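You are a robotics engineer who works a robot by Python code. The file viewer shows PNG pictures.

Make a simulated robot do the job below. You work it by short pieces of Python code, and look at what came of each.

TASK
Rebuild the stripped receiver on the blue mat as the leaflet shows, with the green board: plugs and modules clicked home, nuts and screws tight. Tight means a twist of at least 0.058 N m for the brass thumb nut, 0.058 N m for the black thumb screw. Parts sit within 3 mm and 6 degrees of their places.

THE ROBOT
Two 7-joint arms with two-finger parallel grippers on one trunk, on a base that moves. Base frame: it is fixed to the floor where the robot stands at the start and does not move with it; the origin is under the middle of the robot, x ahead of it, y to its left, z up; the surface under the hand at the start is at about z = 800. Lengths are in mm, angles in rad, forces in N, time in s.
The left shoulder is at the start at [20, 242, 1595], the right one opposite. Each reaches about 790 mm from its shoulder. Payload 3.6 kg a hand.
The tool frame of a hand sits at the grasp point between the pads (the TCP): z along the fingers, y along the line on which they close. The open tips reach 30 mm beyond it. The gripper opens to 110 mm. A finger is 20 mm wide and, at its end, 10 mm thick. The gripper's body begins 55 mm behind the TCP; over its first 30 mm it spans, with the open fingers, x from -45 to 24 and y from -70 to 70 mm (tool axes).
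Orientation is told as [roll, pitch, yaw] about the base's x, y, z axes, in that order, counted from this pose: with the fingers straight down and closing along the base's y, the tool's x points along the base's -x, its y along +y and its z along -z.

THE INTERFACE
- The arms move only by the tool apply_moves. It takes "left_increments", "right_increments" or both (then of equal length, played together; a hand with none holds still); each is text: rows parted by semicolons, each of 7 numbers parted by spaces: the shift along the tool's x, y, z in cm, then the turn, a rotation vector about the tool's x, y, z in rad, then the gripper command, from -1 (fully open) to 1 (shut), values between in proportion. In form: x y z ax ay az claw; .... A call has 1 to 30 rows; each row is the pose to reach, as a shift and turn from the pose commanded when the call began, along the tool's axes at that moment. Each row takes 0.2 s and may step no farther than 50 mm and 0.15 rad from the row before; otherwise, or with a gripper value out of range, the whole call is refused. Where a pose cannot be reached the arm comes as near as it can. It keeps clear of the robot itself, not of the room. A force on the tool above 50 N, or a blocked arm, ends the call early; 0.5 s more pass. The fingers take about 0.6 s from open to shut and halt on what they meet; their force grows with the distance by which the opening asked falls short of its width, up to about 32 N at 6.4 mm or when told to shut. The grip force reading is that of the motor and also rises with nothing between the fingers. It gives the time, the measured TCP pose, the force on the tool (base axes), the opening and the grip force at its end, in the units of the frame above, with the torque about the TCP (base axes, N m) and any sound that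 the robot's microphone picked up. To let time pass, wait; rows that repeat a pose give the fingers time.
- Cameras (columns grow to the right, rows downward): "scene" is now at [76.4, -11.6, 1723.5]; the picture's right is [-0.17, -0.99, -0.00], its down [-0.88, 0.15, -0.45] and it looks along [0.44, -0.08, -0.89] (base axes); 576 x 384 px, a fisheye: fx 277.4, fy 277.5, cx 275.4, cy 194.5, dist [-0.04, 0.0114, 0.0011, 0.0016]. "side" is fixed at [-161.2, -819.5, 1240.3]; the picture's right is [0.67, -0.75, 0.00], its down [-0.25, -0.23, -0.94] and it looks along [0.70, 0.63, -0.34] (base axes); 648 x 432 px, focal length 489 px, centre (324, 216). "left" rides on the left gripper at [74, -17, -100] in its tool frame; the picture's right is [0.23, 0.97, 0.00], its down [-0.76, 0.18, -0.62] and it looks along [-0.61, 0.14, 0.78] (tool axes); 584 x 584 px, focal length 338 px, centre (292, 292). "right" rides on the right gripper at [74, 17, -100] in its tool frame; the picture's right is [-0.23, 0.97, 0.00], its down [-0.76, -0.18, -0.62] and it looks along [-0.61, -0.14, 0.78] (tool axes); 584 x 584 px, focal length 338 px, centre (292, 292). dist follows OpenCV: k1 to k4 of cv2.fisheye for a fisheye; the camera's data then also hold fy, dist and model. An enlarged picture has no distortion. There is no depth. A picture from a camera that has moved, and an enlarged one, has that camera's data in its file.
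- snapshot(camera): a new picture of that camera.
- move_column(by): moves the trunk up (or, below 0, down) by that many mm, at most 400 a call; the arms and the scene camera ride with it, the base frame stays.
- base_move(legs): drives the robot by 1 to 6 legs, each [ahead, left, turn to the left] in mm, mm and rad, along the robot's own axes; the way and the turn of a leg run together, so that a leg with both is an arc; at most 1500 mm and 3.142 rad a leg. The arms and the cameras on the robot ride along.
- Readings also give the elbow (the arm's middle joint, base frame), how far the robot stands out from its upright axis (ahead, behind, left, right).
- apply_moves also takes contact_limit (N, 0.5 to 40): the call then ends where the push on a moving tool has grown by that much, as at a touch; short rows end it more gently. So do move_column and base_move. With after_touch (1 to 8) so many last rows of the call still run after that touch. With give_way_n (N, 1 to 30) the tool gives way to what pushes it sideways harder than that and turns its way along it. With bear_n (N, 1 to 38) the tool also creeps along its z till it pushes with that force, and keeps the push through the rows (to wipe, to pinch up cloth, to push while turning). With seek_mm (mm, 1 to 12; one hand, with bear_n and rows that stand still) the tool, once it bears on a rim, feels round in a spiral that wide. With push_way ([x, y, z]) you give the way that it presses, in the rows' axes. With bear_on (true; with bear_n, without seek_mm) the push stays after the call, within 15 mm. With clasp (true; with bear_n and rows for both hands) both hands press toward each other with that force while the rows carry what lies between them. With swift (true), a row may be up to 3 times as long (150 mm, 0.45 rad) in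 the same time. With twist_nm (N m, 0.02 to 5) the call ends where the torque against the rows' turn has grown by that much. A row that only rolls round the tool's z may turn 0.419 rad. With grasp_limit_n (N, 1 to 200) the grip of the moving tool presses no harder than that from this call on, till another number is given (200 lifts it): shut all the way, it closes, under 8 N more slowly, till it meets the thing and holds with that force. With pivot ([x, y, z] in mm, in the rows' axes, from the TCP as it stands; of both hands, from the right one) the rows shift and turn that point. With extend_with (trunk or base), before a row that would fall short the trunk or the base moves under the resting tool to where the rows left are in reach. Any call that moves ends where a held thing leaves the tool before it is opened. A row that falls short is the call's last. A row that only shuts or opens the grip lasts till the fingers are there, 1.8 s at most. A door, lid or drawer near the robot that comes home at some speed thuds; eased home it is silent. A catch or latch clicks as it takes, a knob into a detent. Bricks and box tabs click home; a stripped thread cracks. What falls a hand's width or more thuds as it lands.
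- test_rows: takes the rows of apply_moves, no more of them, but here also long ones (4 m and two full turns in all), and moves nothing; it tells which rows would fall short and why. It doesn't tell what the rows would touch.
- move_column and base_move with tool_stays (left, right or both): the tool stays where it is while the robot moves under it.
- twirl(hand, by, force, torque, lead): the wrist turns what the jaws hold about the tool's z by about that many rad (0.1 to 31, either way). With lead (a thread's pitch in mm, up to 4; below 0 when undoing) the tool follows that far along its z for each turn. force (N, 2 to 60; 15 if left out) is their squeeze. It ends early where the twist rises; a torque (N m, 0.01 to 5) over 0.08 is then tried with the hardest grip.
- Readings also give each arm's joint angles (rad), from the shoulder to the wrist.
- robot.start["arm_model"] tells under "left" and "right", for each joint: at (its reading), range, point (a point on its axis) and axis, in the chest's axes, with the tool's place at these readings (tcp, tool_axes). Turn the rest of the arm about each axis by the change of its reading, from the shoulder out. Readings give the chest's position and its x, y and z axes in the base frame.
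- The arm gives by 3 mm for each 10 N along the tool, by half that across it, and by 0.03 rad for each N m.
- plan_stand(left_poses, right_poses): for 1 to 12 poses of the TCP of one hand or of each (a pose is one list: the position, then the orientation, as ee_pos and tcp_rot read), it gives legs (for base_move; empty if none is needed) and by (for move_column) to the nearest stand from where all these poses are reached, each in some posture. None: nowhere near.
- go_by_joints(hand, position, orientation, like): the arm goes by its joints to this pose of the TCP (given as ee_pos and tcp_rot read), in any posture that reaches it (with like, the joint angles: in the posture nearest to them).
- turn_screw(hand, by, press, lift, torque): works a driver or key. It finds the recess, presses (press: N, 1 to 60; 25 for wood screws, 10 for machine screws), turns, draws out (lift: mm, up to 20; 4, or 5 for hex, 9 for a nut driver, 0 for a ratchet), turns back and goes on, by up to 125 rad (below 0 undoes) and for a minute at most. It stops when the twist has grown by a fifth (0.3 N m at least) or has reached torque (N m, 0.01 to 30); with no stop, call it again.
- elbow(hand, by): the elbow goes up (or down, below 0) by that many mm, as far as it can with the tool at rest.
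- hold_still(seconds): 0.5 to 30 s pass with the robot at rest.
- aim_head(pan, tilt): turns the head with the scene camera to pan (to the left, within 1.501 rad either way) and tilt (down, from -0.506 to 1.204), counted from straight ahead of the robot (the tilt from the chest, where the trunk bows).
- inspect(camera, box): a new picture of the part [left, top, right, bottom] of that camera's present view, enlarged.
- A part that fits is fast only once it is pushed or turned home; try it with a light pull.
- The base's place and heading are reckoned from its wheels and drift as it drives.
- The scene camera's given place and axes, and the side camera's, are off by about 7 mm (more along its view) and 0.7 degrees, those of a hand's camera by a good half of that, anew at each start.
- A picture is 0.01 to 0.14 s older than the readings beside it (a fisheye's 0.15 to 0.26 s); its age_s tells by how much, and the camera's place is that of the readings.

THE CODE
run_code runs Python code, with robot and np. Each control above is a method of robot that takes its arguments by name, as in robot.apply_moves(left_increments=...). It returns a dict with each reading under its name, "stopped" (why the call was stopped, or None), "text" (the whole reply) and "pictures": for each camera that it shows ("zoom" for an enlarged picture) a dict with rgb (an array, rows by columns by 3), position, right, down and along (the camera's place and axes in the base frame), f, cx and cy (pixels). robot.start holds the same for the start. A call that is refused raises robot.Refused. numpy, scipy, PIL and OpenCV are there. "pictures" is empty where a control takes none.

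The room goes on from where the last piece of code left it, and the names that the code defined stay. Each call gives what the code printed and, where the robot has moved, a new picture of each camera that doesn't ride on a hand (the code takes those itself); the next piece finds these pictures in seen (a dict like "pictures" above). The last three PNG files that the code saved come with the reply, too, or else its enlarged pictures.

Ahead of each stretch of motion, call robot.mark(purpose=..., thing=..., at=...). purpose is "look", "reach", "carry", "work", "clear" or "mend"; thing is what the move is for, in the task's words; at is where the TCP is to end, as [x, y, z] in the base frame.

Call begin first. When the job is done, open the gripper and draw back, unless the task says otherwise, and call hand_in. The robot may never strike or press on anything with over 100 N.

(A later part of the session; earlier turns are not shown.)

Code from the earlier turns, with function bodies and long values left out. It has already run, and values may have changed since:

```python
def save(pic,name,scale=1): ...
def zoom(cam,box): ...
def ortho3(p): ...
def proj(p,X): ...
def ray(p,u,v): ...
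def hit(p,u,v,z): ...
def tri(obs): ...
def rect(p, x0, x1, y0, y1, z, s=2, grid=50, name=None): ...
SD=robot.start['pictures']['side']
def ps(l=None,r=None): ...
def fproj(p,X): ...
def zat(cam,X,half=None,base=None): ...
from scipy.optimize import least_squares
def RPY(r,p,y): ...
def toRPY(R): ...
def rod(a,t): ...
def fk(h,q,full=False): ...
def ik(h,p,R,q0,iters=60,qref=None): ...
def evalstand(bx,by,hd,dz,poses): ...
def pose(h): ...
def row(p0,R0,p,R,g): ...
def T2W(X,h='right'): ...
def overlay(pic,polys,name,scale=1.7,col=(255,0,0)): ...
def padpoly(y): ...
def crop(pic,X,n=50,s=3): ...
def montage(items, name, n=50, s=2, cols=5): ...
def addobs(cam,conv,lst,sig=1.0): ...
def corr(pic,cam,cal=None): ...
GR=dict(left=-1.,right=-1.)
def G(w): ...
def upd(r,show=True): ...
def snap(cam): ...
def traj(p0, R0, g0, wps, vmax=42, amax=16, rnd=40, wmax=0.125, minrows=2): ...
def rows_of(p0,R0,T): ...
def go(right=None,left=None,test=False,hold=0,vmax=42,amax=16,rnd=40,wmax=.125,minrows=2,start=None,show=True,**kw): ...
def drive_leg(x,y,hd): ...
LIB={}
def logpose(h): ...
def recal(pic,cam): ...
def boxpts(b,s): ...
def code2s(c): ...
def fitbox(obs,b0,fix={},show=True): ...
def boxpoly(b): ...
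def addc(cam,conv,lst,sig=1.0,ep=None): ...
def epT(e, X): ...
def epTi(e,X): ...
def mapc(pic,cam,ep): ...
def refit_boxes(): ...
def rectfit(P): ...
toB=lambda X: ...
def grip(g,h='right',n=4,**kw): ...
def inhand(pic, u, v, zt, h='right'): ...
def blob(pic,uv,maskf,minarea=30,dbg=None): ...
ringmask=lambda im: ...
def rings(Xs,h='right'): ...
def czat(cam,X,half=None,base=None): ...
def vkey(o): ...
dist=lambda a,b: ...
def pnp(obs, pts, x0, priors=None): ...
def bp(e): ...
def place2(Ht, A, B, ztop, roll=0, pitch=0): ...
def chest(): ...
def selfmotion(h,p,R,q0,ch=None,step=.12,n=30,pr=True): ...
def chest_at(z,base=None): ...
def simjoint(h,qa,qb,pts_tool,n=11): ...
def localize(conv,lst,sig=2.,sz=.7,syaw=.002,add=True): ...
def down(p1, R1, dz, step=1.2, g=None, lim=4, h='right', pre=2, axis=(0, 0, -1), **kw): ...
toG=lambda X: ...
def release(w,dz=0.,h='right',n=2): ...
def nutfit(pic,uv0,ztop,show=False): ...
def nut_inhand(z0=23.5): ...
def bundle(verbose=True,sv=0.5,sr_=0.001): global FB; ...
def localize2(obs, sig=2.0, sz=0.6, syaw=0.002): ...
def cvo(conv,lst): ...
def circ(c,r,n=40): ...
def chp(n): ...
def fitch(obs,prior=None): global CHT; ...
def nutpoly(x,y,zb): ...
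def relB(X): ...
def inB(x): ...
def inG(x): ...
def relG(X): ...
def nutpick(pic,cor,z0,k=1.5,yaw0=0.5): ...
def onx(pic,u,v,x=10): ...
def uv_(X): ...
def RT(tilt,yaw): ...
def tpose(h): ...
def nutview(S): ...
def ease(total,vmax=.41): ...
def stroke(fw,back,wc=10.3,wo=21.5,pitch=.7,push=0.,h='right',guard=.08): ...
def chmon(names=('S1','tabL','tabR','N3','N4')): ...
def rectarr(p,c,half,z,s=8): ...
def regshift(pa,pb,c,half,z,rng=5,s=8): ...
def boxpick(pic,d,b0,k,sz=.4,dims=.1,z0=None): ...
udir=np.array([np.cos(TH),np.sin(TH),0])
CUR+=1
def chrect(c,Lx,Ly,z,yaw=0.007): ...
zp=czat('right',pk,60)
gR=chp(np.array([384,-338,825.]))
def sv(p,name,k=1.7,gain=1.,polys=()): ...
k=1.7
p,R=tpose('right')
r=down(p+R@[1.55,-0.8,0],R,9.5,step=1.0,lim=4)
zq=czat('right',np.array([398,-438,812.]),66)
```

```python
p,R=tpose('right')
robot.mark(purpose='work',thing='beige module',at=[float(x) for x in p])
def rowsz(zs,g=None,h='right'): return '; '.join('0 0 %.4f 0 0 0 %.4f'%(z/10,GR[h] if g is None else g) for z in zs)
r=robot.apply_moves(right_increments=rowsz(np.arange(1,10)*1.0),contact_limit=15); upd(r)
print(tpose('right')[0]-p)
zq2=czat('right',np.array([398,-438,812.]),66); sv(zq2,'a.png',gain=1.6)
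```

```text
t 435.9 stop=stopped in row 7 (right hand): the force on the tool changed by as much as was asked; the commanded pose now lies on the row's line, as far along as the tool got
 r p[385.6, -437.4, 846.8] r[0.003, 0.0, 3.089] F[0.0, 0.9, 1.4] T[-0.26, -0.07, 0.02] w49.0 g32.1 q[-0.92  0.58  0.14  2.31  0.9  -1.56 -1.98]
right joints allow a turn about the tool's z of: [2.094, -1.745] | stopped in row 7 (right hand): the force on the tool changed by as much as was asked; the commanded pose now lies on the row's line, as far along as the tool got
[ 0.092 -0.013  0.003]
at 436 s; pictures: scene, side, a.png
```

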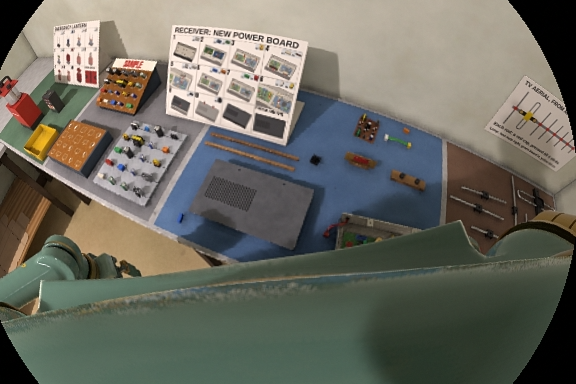

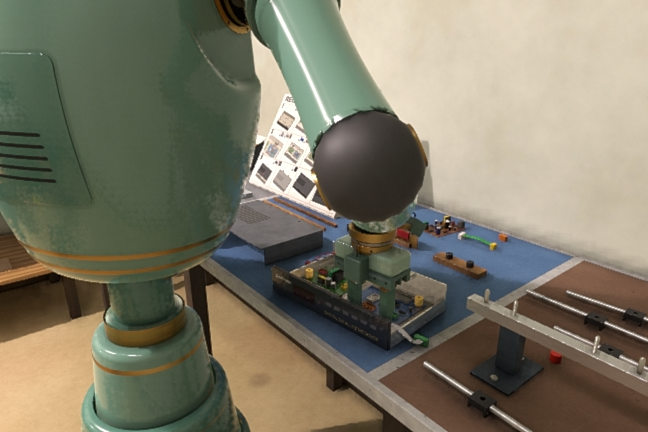

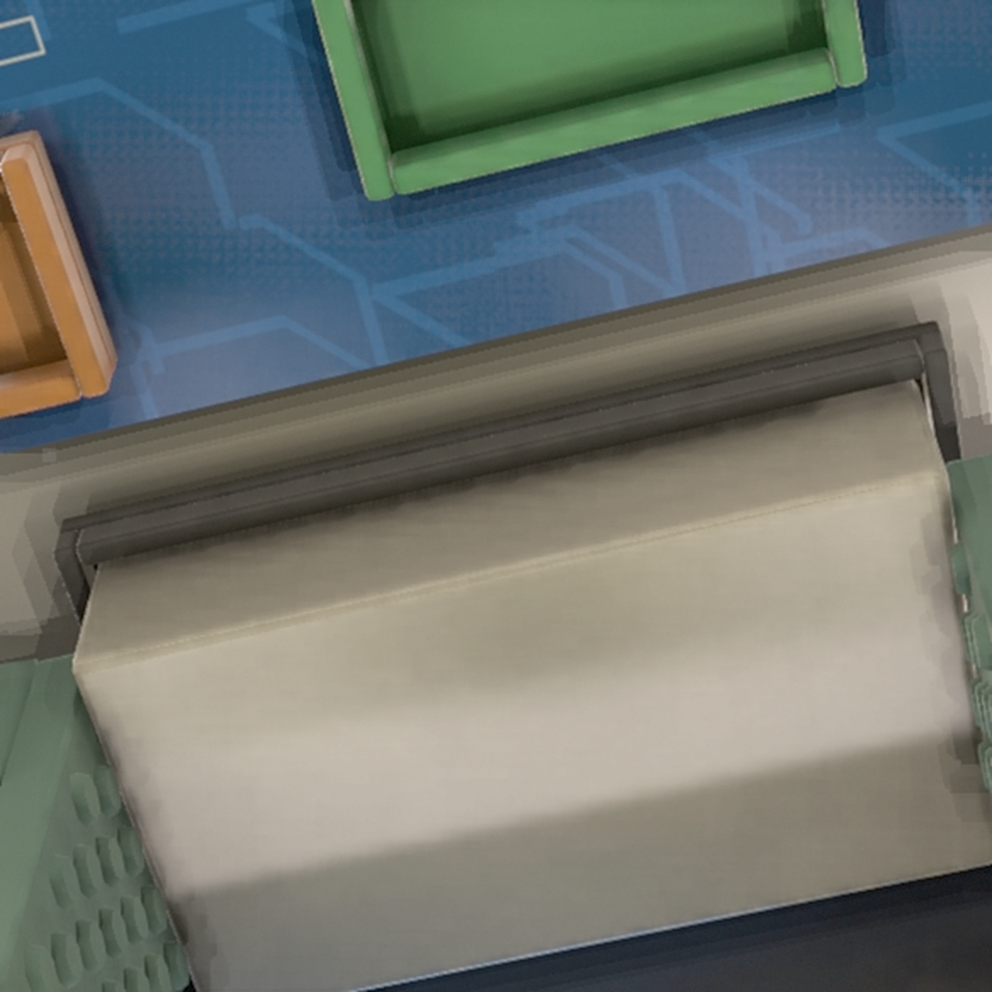

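```python
p,R=tpose('right')
r=robot.apply_moves(right_increments=rowsz([-.6,-1.2,-1.2,-1.2,-1.2])); upd(r)
print(tpose('right')[0]-p, r.get('right_mean force'))
zq3=czat('right',np.array([398,-438,812.]),66); sv(zq3,'a.png',gain=1.6)
```

```text
t 436.9 stop=None
 r p[385.7, -437.7, 847.2] r[0.003, -0.003, 3.089] F[-1.0, 1.3, -4.4] T[-0.27, 0.02, 0.01] w49.0 g31.4 q[-0.92  0.58  0.14  2.31  0.91 -1.56 -1.98]
right joints allow a turn about the tool's z of: [2.094, -1.745]
[ 0.258 -0.938 -0.832] [-0.4, 0.96, -4.33]
at 437 s; pictures: scene, side, a.png
```

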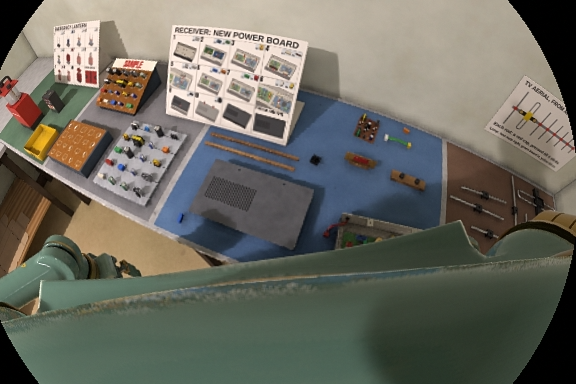

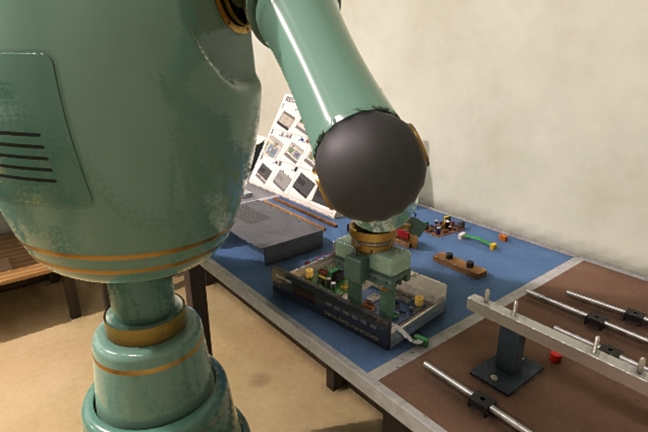

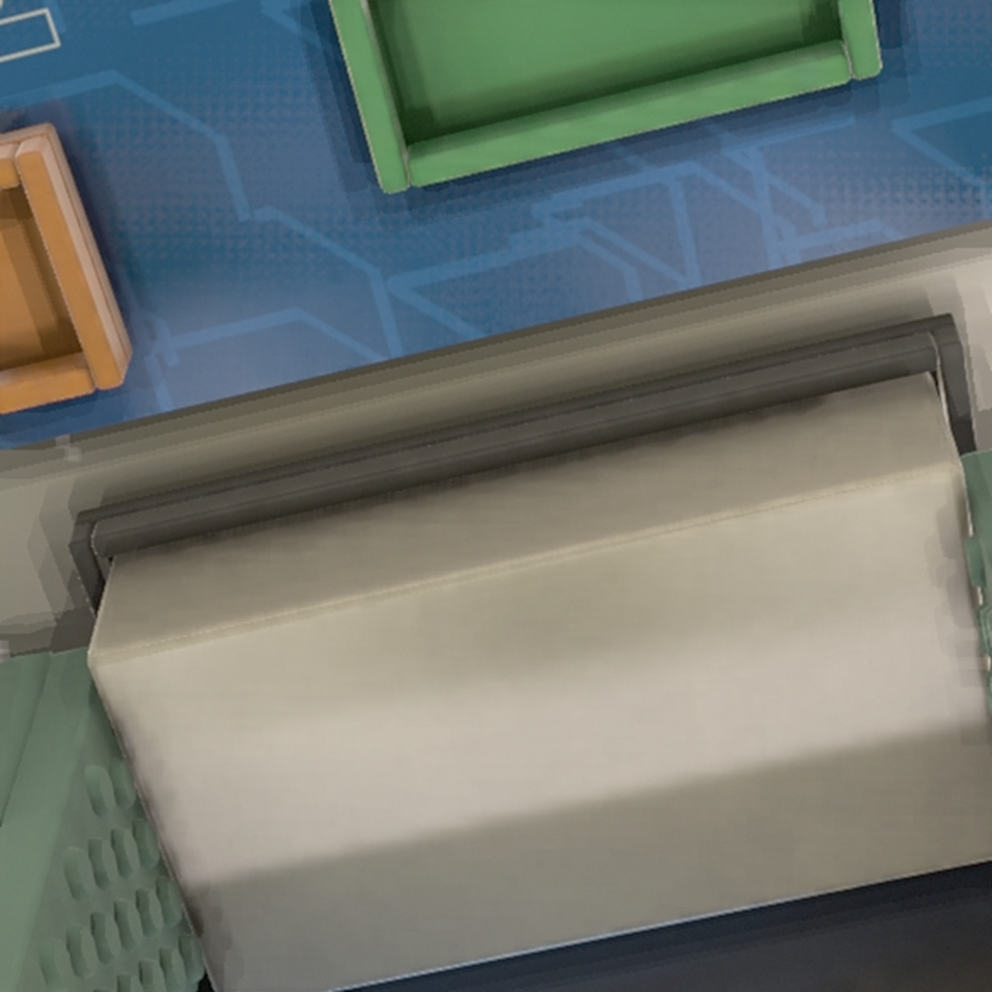

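```python
LIB['r22_gR']=czat('right',gR,50); 
dp=np.array([718,-292,820.])
LIB['sd2_disp']=czat('side',dp,24,base=SD); LIB['sc2_disp']=czat('scene',dp,22)
sv(LIB['r22_gR'],'a.png',1.5,gain=1.8); sv(LIB['sd2_disp'],'b.png',1.7,gain=1.2); sv(LIB['r12_disp'],'c.png',1.7,gain=1.2)
print(LIB['sd2_disp']['rgb'].shape, LIB['r12_disp']['position'])
```

```text
(432, 648, 3) [ 607.915 -247.068 1012.221]
at 437 s; pictures: a.png, b.png, c.png
```

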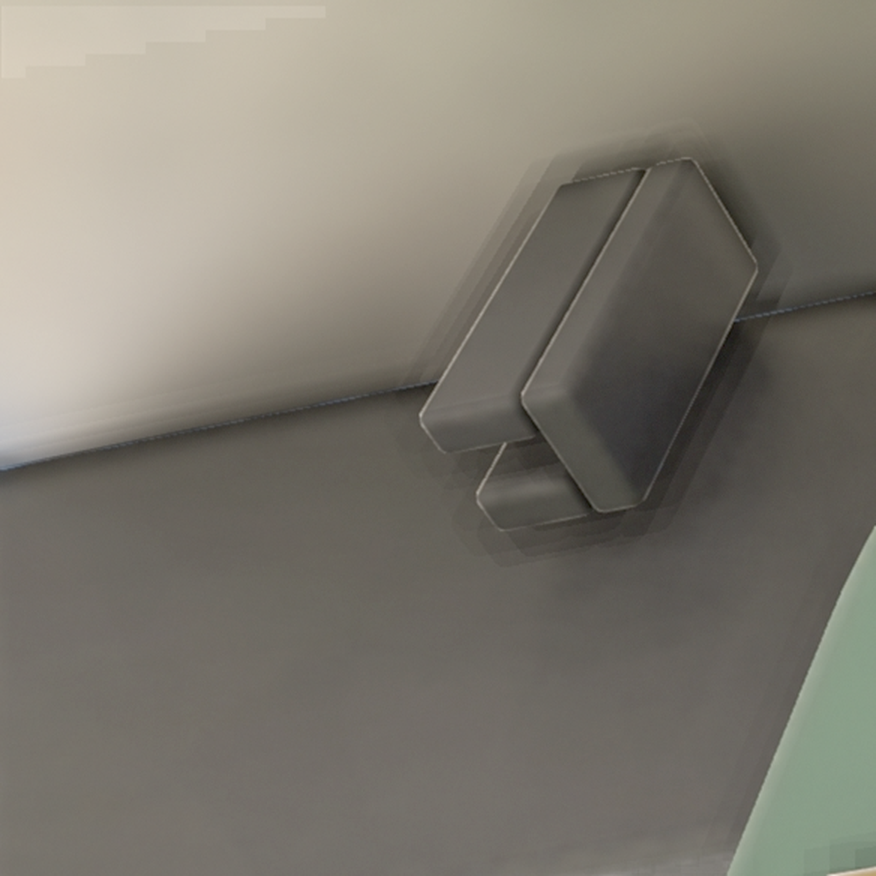

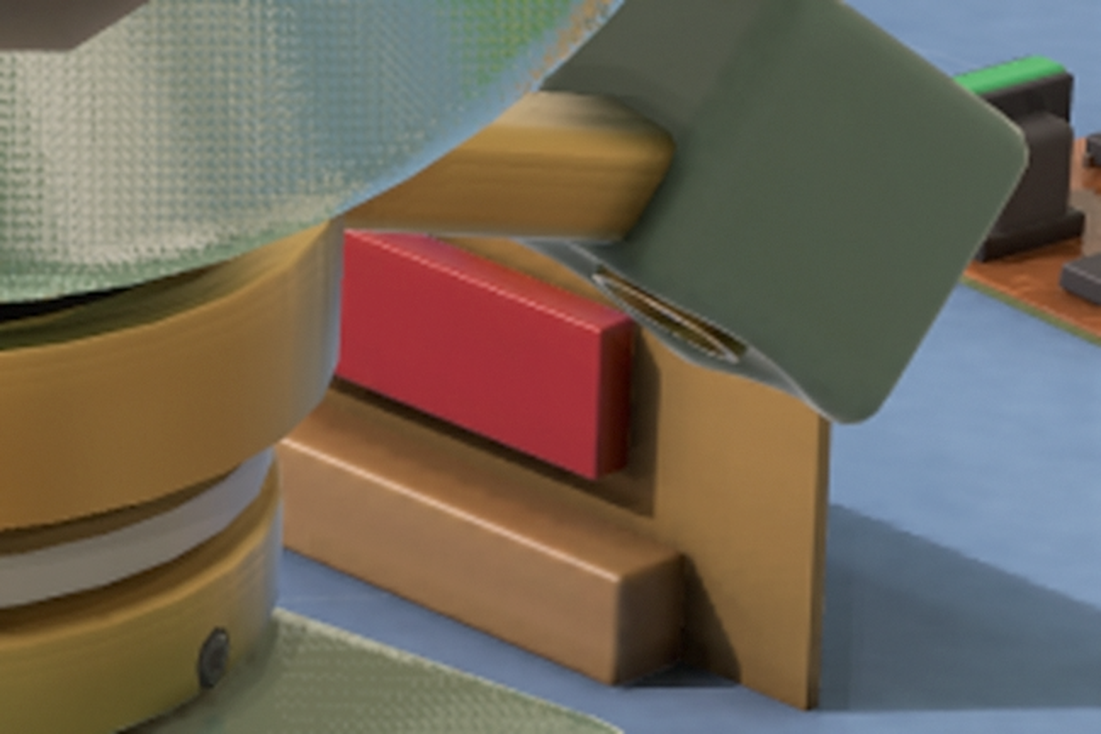

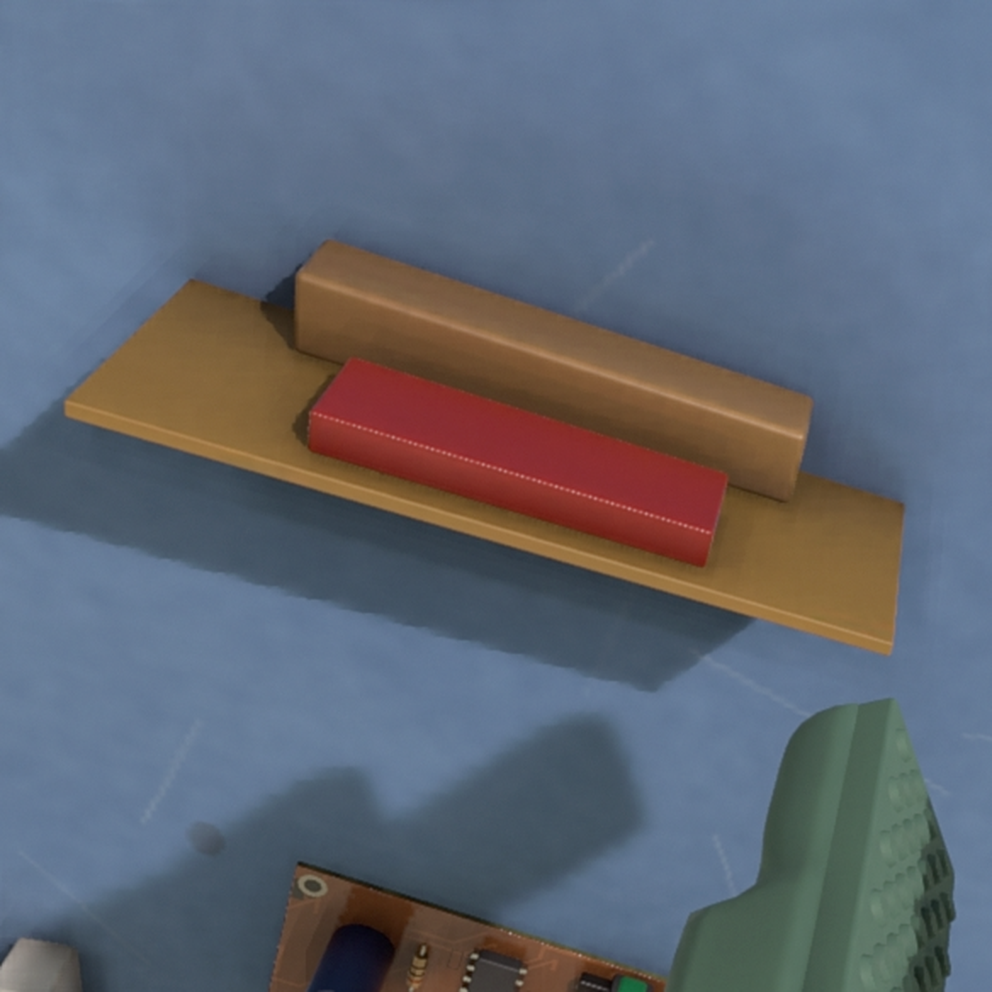

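```python
def fitbox(obs,b0,pri):
    def res(b):
        r=np.concatenate([proj(pic,boxpts(b,code2s(c)))-[u/k,v/k] for pic,k,d in obs for c,(u,v) in d.items()])/1.5
        return np.r_[r,[(b[i]-m)/s for i,(m,s) in pri.items()]]
    s=least_squares(res,np.array(b0,float)); print('  box',s.x.round(3),'res',s.fun.round(1)); return s.x
bd=fitbox([(LIB['r12_disp'],1.7,{'FRB':(192,280),'FRT':(66,402),'BRT':(66,415),'FLB':(904,505),'FLT':(893,644),'BLT':(890,654)})],[718,-292,-.165,2,88,800.5,833.5],{5:(800.7,.1)})
overlay(LIB['sd2_disp'],boxpoly(bd),'a.png',1.5); overlay(LIB['sd_disp'],boxpoly(bd),'b.png',1.5)
# guides: end plate of the right guide
for key,kk,d in (('r21_gR',1.7,{'BLT':(573,465),'BRT':(622,453),'FRT':(688,582),'FLT':(640,594),'BLB':(673,278),'BRB':(718,270),'FRB':(780,393)}),('r22_gR',1.5,{'BLT':(521,397),'BRT':(570,388),'FRT':(643,504),'FLT':(597,513),'BLB':(648,167),'BRB':(692,157),'FRB':(758,264)})):
    for z0 in (807,809,811):
        fitbox([(LIB[key],kk,d)],[380,-355,-.055,8,3,808,830],{5:(z0,.01),2:(-.055,.005)})
```

```text
  box [ 708.959 -290.318   -0.17     1.211   89.926  800.7    836.428] res [-1.7 -1.   0.6  0.9  0.9 -0.1  0.8 -0.5 -0.4  0.5 -0.3 -0.1 -0. ]
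  box [ 377.438 -358.648   -0.056    8.467    2.878  807.     828.172] res [-0.6 -0.2 -0.7  0.2  0.4  0.1  0.5 -0.5  0.2  0.7  0.3 -0.3  0.1 -0.1 -0.  -0.3]
  box [ 378.273 -359.656   -0.056    8.382    2.849  809.     829.958] res [-0.6 -0.2 -0.7  0.2  0.4  0.1  0.5 -0.5  0.2  0.7  0.3 -0.3  0.1 -0.1 -0.  -0.3]
  box [ 379.109 -360.663   -0.056    8.296    2.82   811.     831.745] res [-0.6 -0.2 -0.7  0.2  0.4  0.1  0.5 -0.5  0.2  0.7  0.3 -0.3  0.1 -0.1 -0.  -0.3]
  box [ 378.921 -360.5     -0.056    8.307    2.795  807.     828.259] res [-0.9  0.4 -1.3  0.2  0.2 -0.8 -0.1 -0.9  0.9 -0.3  0.8  0.2  0.6  1.3 -0.  -0.1]
  box [ 380.049 -361.866   -0.056    8.191    2.756  809.     829.962] res [-0.9  0.4 -1.3  0.2  0.2 -0.8 -0.1 -0.9  0.9 -0.3  0.8  0.2  0.6  1.3 -0.  -0.1]
  box [ 381.178 -363.231   -0.056    8.074    2.716  811.     831.665] res [-0.9  0.4 -1.3  0.2  0.2 -0.8 -0.1 -0.9  0.9 -0.3  0.8  0.2  0.6  1.3  0.  -0.1]
at 437 s; pictures: a.png, b.png
```

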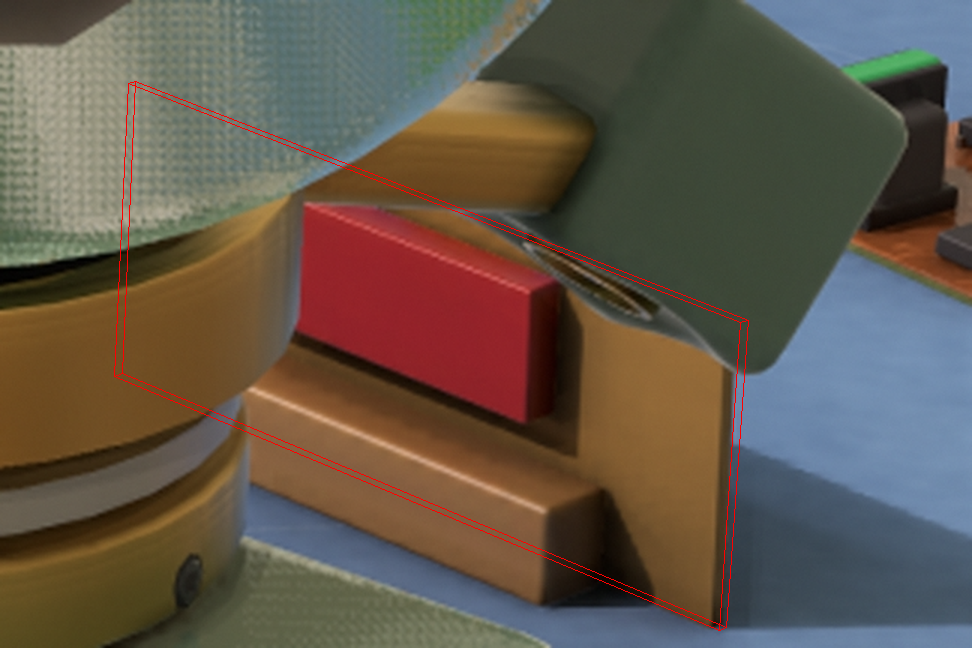

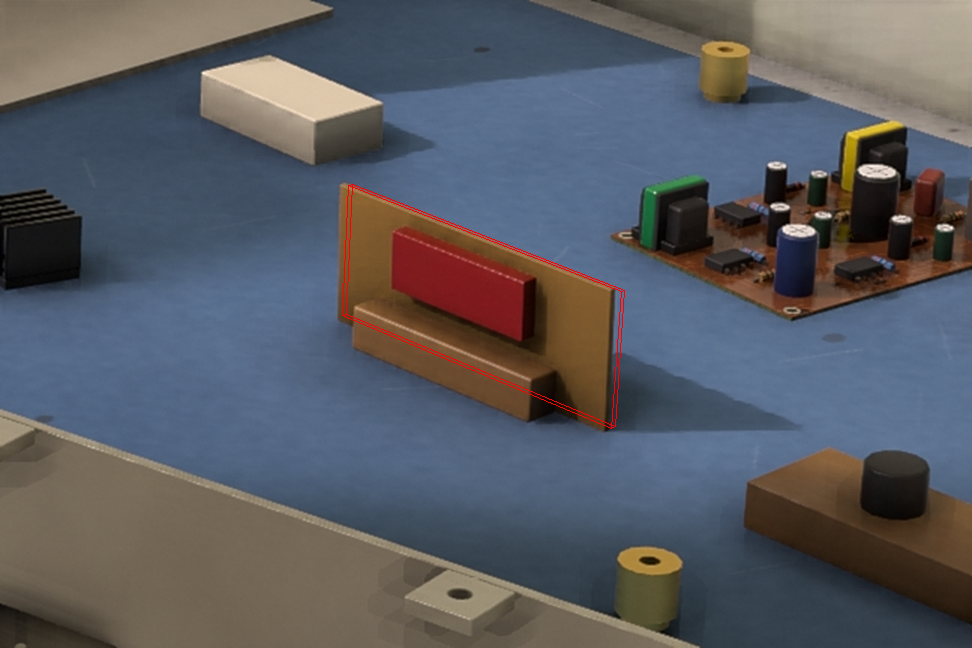

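```python
for z in (804,806,808): 
    print(z,hit(LIB['r22_gR'],735/1.5,320/1.5,z),hit(LIB['r22_gR'],435/1.5,382/1.5,z))
p,R=tpose('right')
robot.mark(purpose='clear',thing='beige module',at=[float(p[0]),float(p[1]),905.])
release(57,dz=-0.8,n=2)
p,R=tpose('right')
Rd=RPY(0,0,np.pi-0.17); hv=np.array([708.2,-290.3,884.])+Rd[:,0]*4
robot.mark(purpose='reach',thing='display board',at=[float(x) for x in hv])
Wp=[(p+[0,0,30],R,None),(p+[10,0,62],R,None),(np.array([560,-360,912.]),None,G(106)),(hv+[-20,-6,18],Rd,None),(hv,Rd,None)]
go(right=Wp,test=True)
r=go(right=Wp,rnd=25)
zd=czat('right',np.array([709,-290.3,822.]),120); sv(zd,'a.png',1.7,1.1,boxpoly(bd))
```

```text
804 [ 369.639 -356.055  804.   ] [ 370.576 -335.296  804.   ]
806 [ 370.871 -357.454  806.   ] [ 371.795 -336.979  806.   ]
808 [ 372.103 -358.852  808.   ] [ 373.015 -338.661  808.   ]
t 437.8 stop=None
 r p[386.0, -437.0, 846.7] r[-0.004, 0.0, 3.089] F[0.3, 0.7, 0.5] T[-0.01, 0.05, 0.0] w56.6 g0.1 q[-0.92  0.59  0.14  2.31  0.91 -1.55 -1.98]
right joints allow a turn about the tool's z of: [2.094, -1.745]
13 rows: every row is in reach
t 441.0 stop=None
 r p[711.4, -290.3, 885.0] r[0.004, 0.001, 2.968] F[0.4, -0.5, 0.0] T[-0.01, 0.0, 0.0] w106.1 g0.1 q[ 0.48  0.52 -0.39  1.46  1.32 -2.1  -1.62]
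right joints allow a turn about the tool's z of: [5.236, -1.396]
  r cam-pose [ 710.27 -290.36  884.85] [0.004 0.001 2.97 ] err [-1.87  0.62  0.85]
at 441 s; pictures: scene, side, a.png
```

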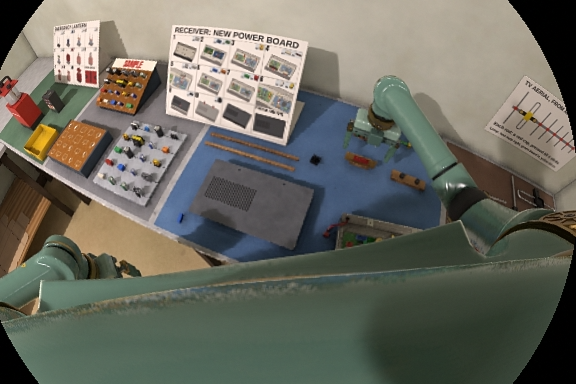

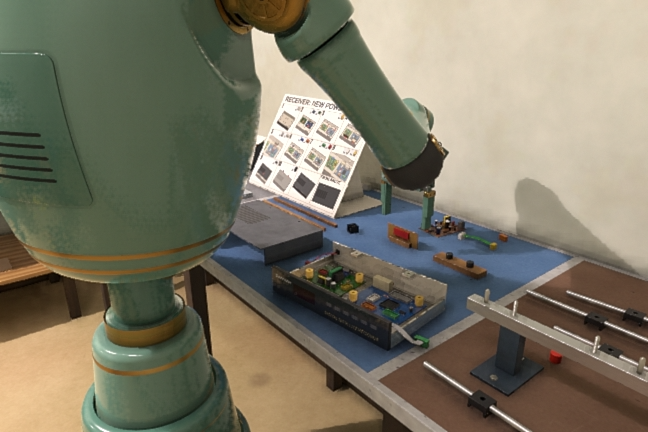

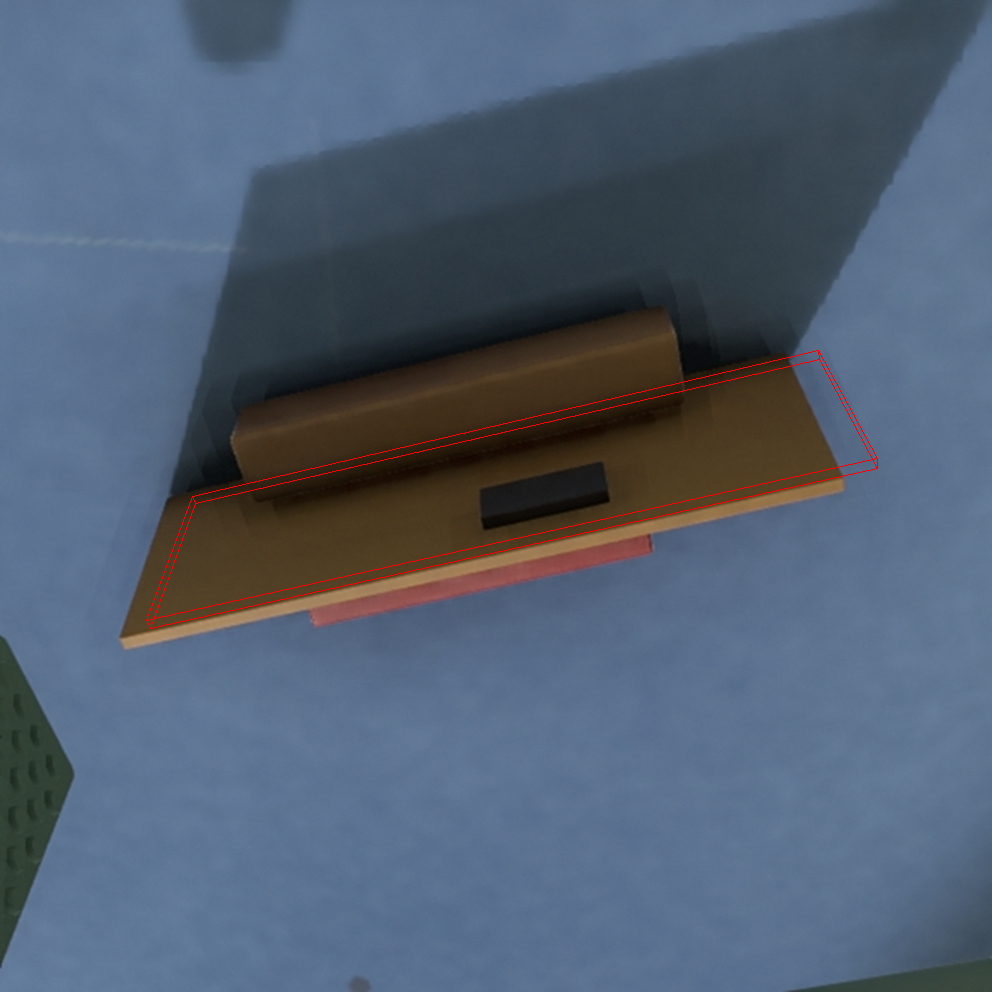

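```python
bd2=fitbox([(zd,1.7,{'BLB':(168,496),'BLT':(120,638),'FLT':(124,649),'BRB':(787,352),'BRT':(842,478),'FRT':(843,491)})],bd,{5:(800.7,.1)})
LIB['sd2_disp']=czat('side',np.array([709,-289,820.]),22,base=SD); sv(LIB['sd2_disp'],'b.png',1.7,1.2,boxpoly(bd2))
# ray slopes
for pic,pts in ((LIB['r12_disp'],[(66,402),(893,644)]),(zd,[(120,638),(842,478)])):
    for u,v in pts:
        o,d=ray(pic,u/1.7,v/1.7); print(d@udir/-d[2])
```

```text
box [ 709.853 -286.666   -0.169    1.839   88.186  800.7    840.163] res [ 1.7  0.5 -1.1 -0.5 -0.3  0.1 -1.3  0.9  0.5 -0.7  0.6 -0.  -0. ]
0.601404162969666
0.6039958681798822
-0.4982205300596472
-0.49992317218486
at 441 s; pictures: b.png
```

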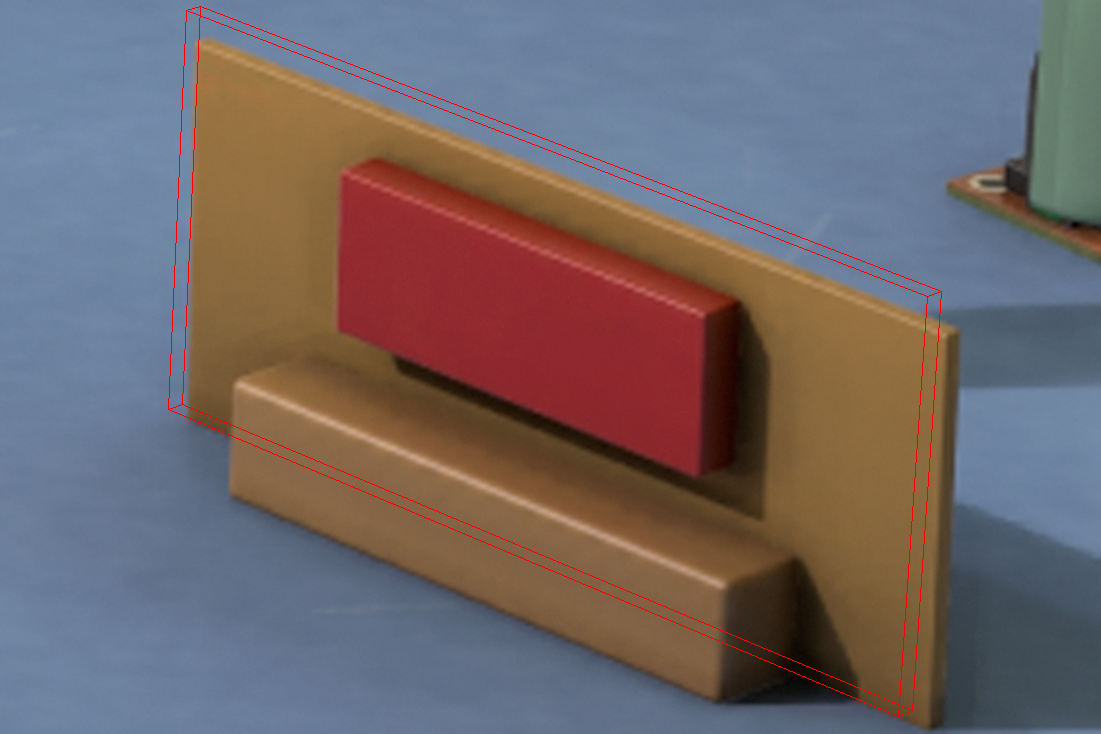

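```python
Rg=RT(-0.028,np.pi-0.169); top=np.array([708.8,-286.5,838.2]); tg=top-21*Rg[:,2]+5.5*Rg[:,0]; print(tg,Rg[:,2])
robot.mark(purpose='reach',thing='display board',at=[float(x) for x in tg])
r=go(right=[(tg+[0,0,12],Rg,G(100)),(tg,Rg,G(98))],vmax=14,amax=7,rnd=6,contact_limit=4)
zd=czat('right',np.array([709,-287,826.]),150); sv(zd,'a.png',1.7,1.1)
sv(czat('side',np.array([709,-289,828.]),26,base=SD),'b.png',1.7,1.2)
```

```text
[ 713.64  -287.326  859.346] [ 0.028 -0.005 -1.   ]
t 442.8 stop=None
 r p[714.6, -289.2, 858.8] r[-0.003, 0.029, 2.972] F[0.6, -0.1, 0.4] T[-0.02, 0.0, 0.01] w98.1 g0.1 q[ 0.47  0.5  -0.41  1.4   1.21 -1.95 -1.72]
right joints allow a turn about the tool's z of: [4.712, -1.222]
  r cam-pose [ 714.37 -287.38  858.68] [-0.005  0.03   2.973] err [ 0.73 -0.05 -0.67]
at 443 s; pictures: scene, side, a.png, b.png
```

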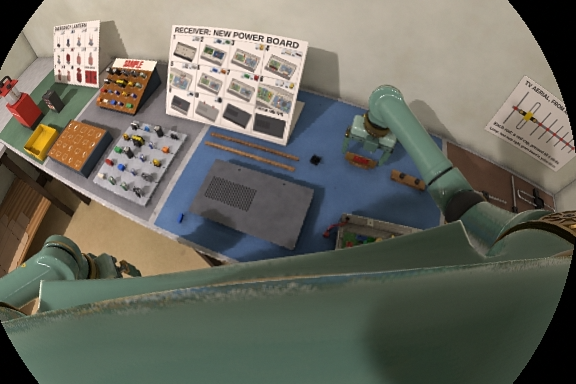

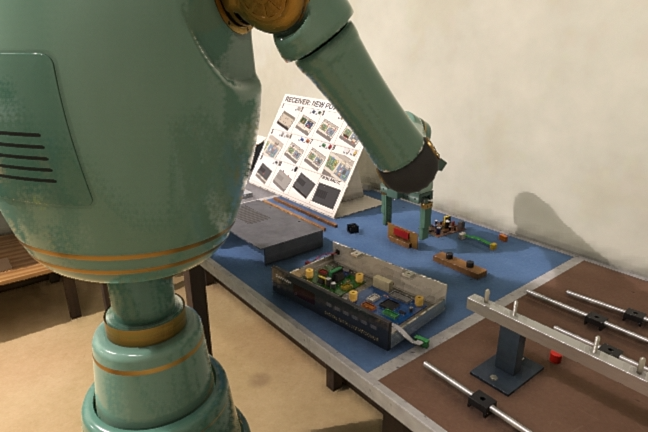

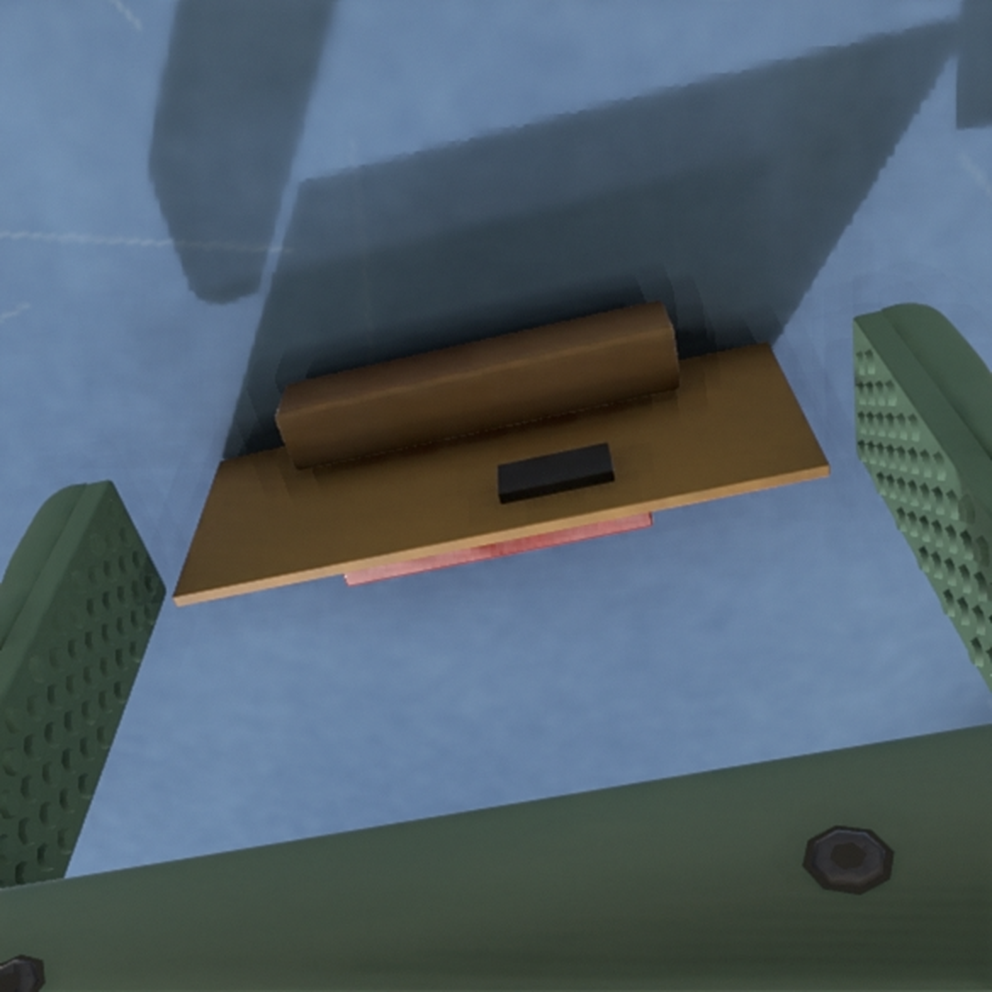

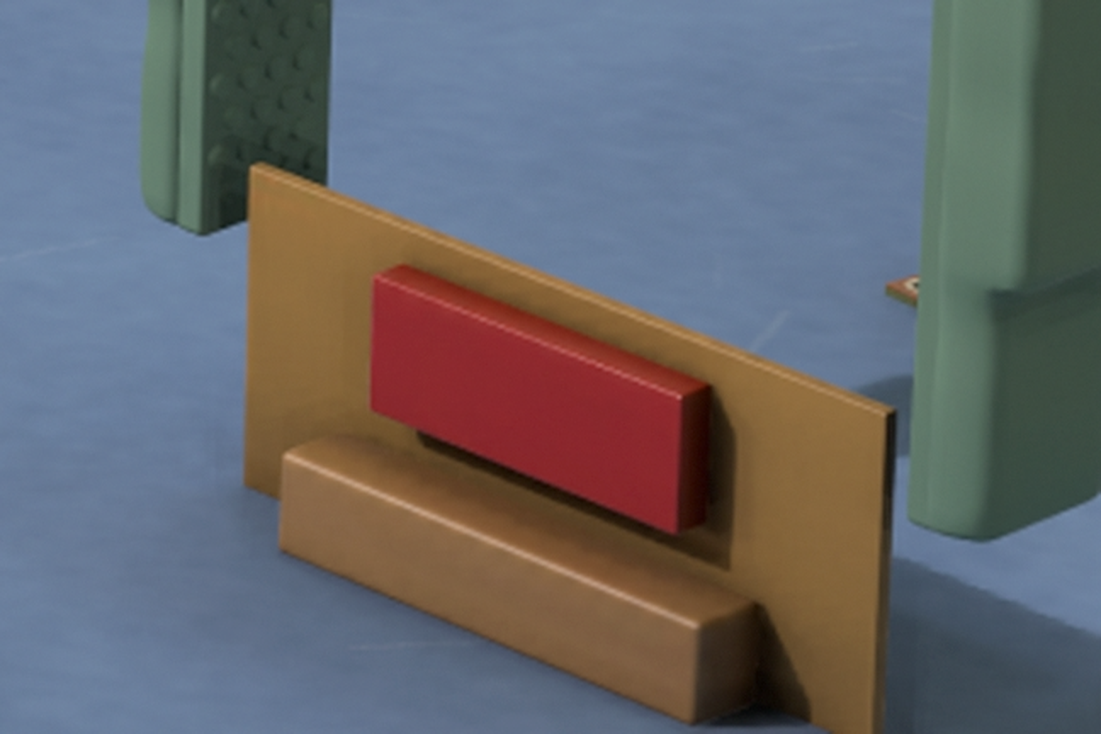

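```python
k=1.7
for zt in (19,20.5,22):
    A=inhand(zd,174/k,597/k,zt);B=inhand(zd,829/k,465/k,zt); print('top',A.round(2),B.round(2),np.linalg.norm(A-B).round(2))
    A=inhand(zd,221/k,461/k,zt+37.5);B=inhand(zd,769/k,342/k,zt+37.5); print('bot',A.round(2),B.round(2),np.linalg.norm(A-B).round(2))
print('tips',[inhand(zd,u/k,v/k,30).round(2) for u,v in[(109,481),(167,592),(853,318),(857,457)]])
```

```text
top [ -3.64 -44.05  19.  ] [-3.66 43.82 19.  ] 87.87
bot [ -3.59 -44.16  56.5 ] [-3.69 44.12 56.5 ] 88.28
top [ -4.58 -44.78  20.5 ] [-4.61 44.15 20.5 ] 88.93
bot [ -4.32 -44.72  58.  ] [-4.41 44.38 58.  ] 89.1
top [ -5.53 -45.51  22.  ] [-5.55 44.49 22.  ] 90.0
bot [ -5.05 -45.28  59.5 ] [-5.14 44.64 59.5 ] 89.93
tips [array([  9.9 , -50.32,  30.  ]), array([ -9.49, -50.06,  30.  ]), array([ 9.93, 50.01, 30.  ]), array([-10.24,  50.03,  30.  ])]
at 443 s; pictures: none, as the robot has not moved
```

```python
r=grip(1.,n=1)
zd=czat('right',np.array([709,-287,826.]),130); sv(zd,'a.png',1.7,1.1)
```

```text
t 443.8 stop=None
 r p[714.3, -287.8, 856.7] r[-0.003, 0.028, 2.972] F[-1.0, -0.2, 1.1] T[0.01, 0.0, -0.03] w88.6 g32.2 q[ 0.47  0.5  -0.41  1.4   1.21 -1.95 -1.72]
right joints allow a turn about the tool's z of: [4.712, -1.222]
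at 444 s; pictures: scene, side, a.png
```

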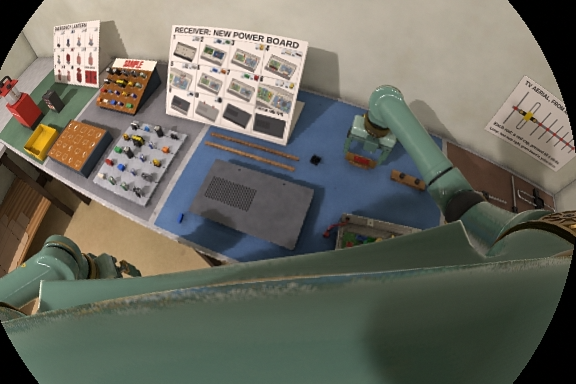

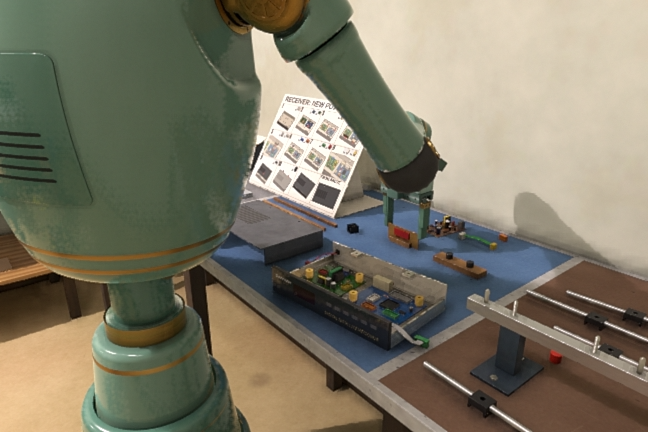

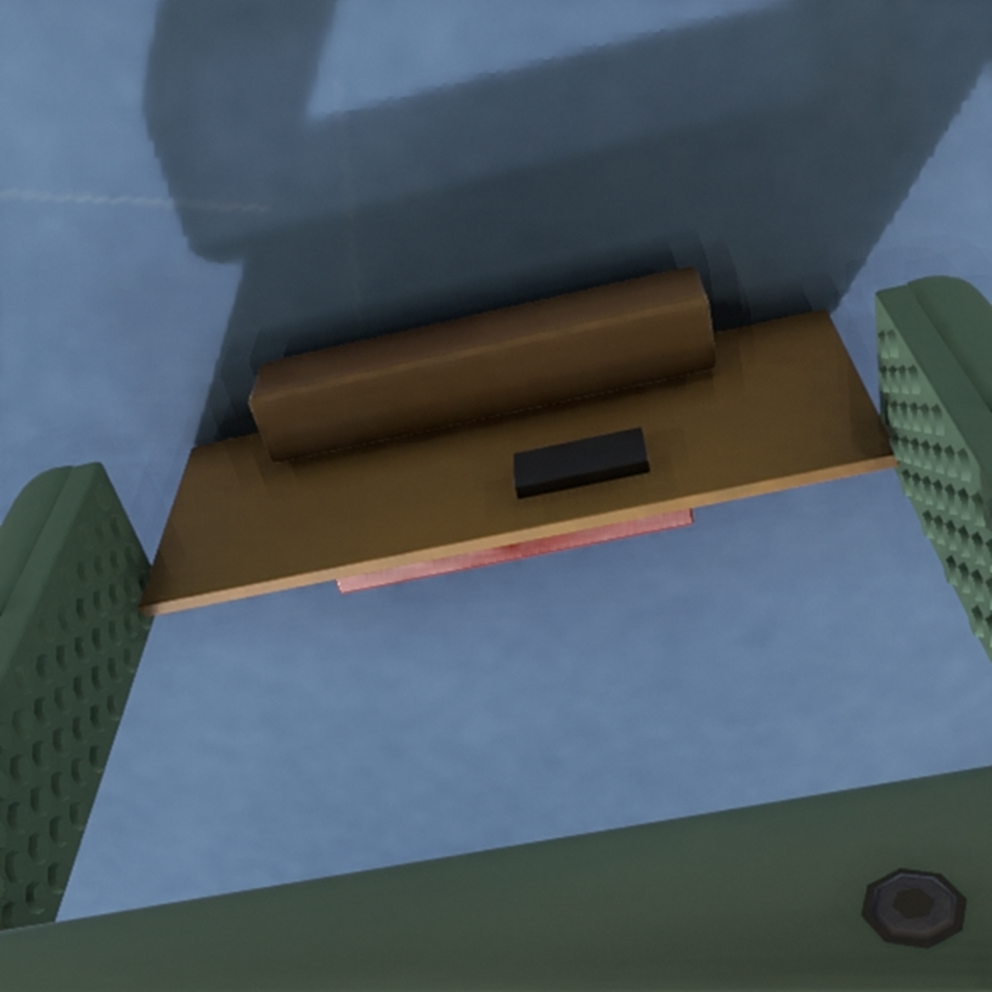

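```python
p,R=tpose('right'); Rk=RPY(0,0,np.pi-0.054); th=np.array([386.8,-312.1,894.])
robot.mark(purpose='carry',thing='display board',at=[385.,-312.,865.])
r=go(right=[(p-R[:,2]*16,R,None)],vmax=6,amax=4,contact_limit=6,show=False)
print(r['stopped'],r['right_ft_force'],r['right_gripper_width'])
if not r['stopped']:
    Wp=[(p+[-5,0,66],R,None),(np.array([600,-296,932.]),None,None),(np.array([450,-310,932.]),Rk,None),(th+[5,0,22],Rk,None),(th,Rk,None)]
    r=go(right=Wp,rnd=25)
    zd=czat('right',np.array([380,-312,840.]),135); sv(zd,'a.png',1.7,1.4)
```

```text
None [-0.3, 0.6, 0.5] 88.6
t 447.6 stop=None
 r p[428.9, -311.0, 921.8] r[0.005, 0.0, 3.085] F[0.0, -0.2, 0.0] T[0.02, 0.01, 0.02] w88.6 g31.9 q[-0.28  0.76 -0.41  2.51  1.29 -2.24 -1.09]
right hand out of reach, approached as far as the arm can: row 10 (row 10: joint 4 at its end (1 is at the shoulder); short by 24.0 mm and 0.0 rad) | right joints allow a turn about the tool's z of: [3.142, -2.094]
  r cam-pose [ 428.56 -310.52  920.97] [ 0.005 -0.001  3.086] err [41.76  1.58 26.97]
at 448 s; pictures: scene, side, a.png
```

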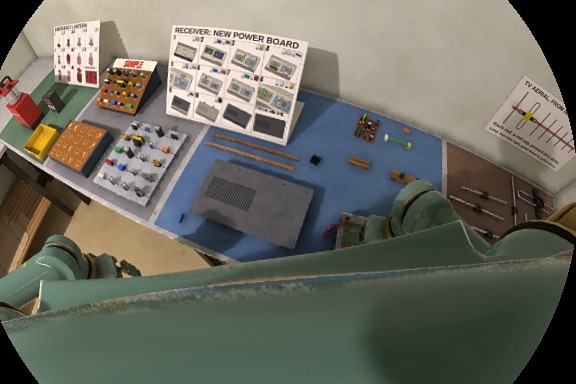

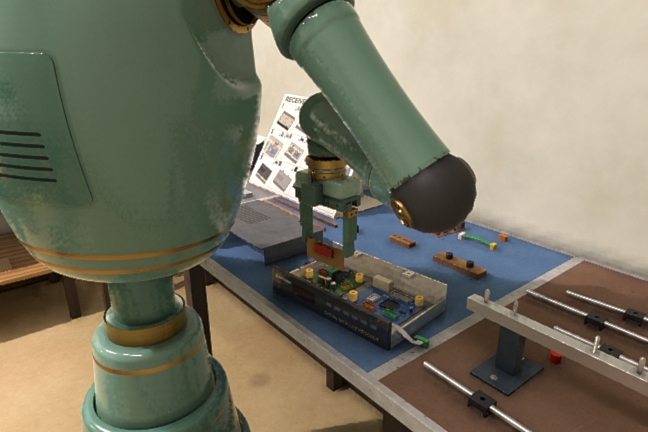

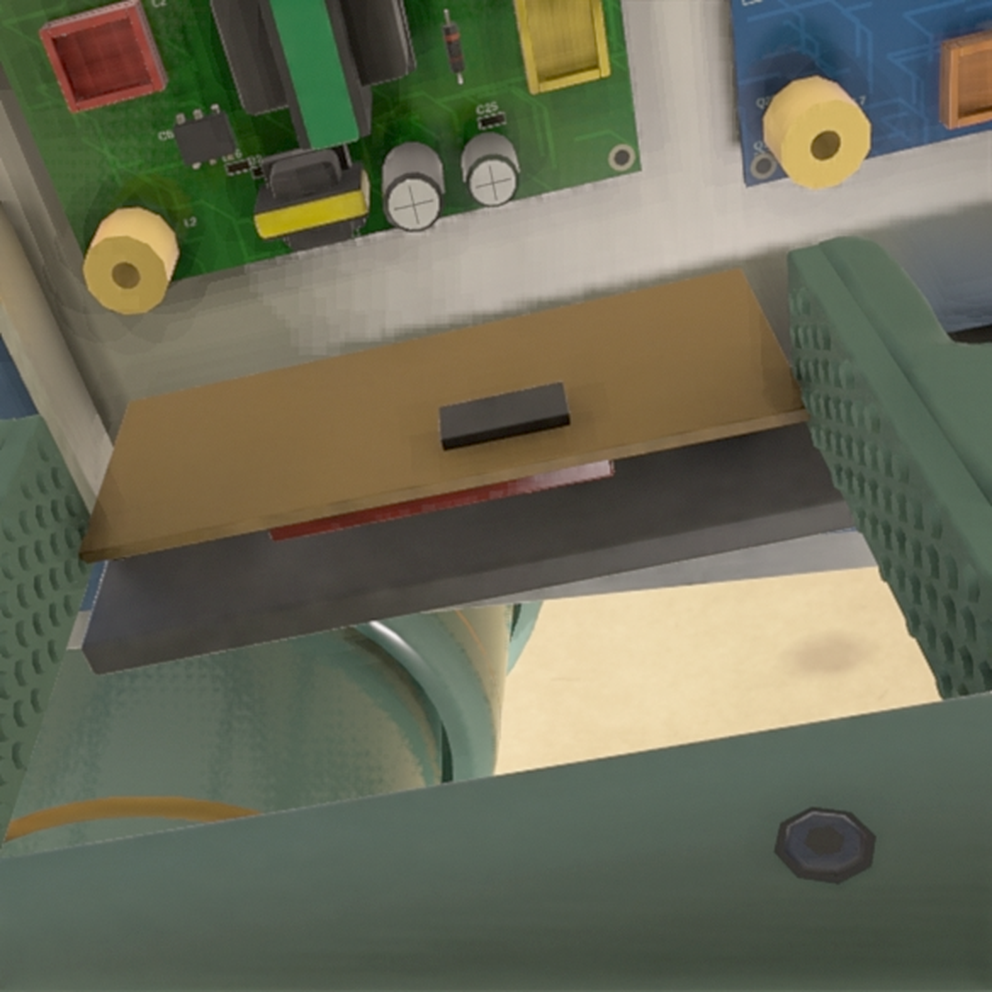

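```python
th=np.array([386.8,-312.1,890.])
Wp=[(np.array([416,-311.5,903.]),Rk,None),(th+[6,0,1],Rk,None),(th,Rk,None)]
go(right=Wp,test=True,vmax=16,amax=8,rnd=10)
go(right=Wp+[(th-[2,0,26],Rk,None)],test=True,vmax=16,amax=8,rnd=10)
p,R=tpose('right')
for zt in (20.5,):
    A=inhand(zd,81/k,551/k,zt);B=inhand(zd,805/k,407/k,zt); print('top',A.round(2),B.round(2),np.linalg.norm(A-B).round(2))
    A=inhand(zd,130/k,402/k,zt+37.5);B=inhand(zd,742/k,268/k,zt+37.5); print('bot',A.round(2),B.round(2),np.linalg.norm(A-B).round(2))
print('panel top inner edge',hit(zd,90/k,648/k,852.5),hit(zd,838/k,497/k,852.5),'outer',hit(zd,97/k,672/k,852.5))
print('green front edge',hit(zd,640/k,170/k,815.9),'choke',hit(zd,258/k,235/k,832),hit(zd,368/k,212/k,832),'cap',hit(zd,412/k,228/k,830))
overlay(zd,[[chp('N1')],[chp('N3')]],'a.png',1.2)
```

```text
6 rows: every row is in reach
7 rows: every row is in reach
top [ -4.45 -44.01  20.5 ] [-4.73 44.33 20.5 ] 88.34
bot [ -4.41 -44.41  58.  ] [-4.33 45.11 58.  ] 89.52
panel top inner edge [ 377.37 -234.04  852.5 ] [ 371.292 -367.7    852.5  ] outer [ 371.674 -232.726  852.5  ]
green front edge [ 420.719 -348.565  815.9  ] choke [ 434.199 -286.417  832.   ] [ 432.737 -304.489  832.   ] cap [ 427.463 -310.243  830.   ]
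at 448 s; pictures: scene, side, a.png
```

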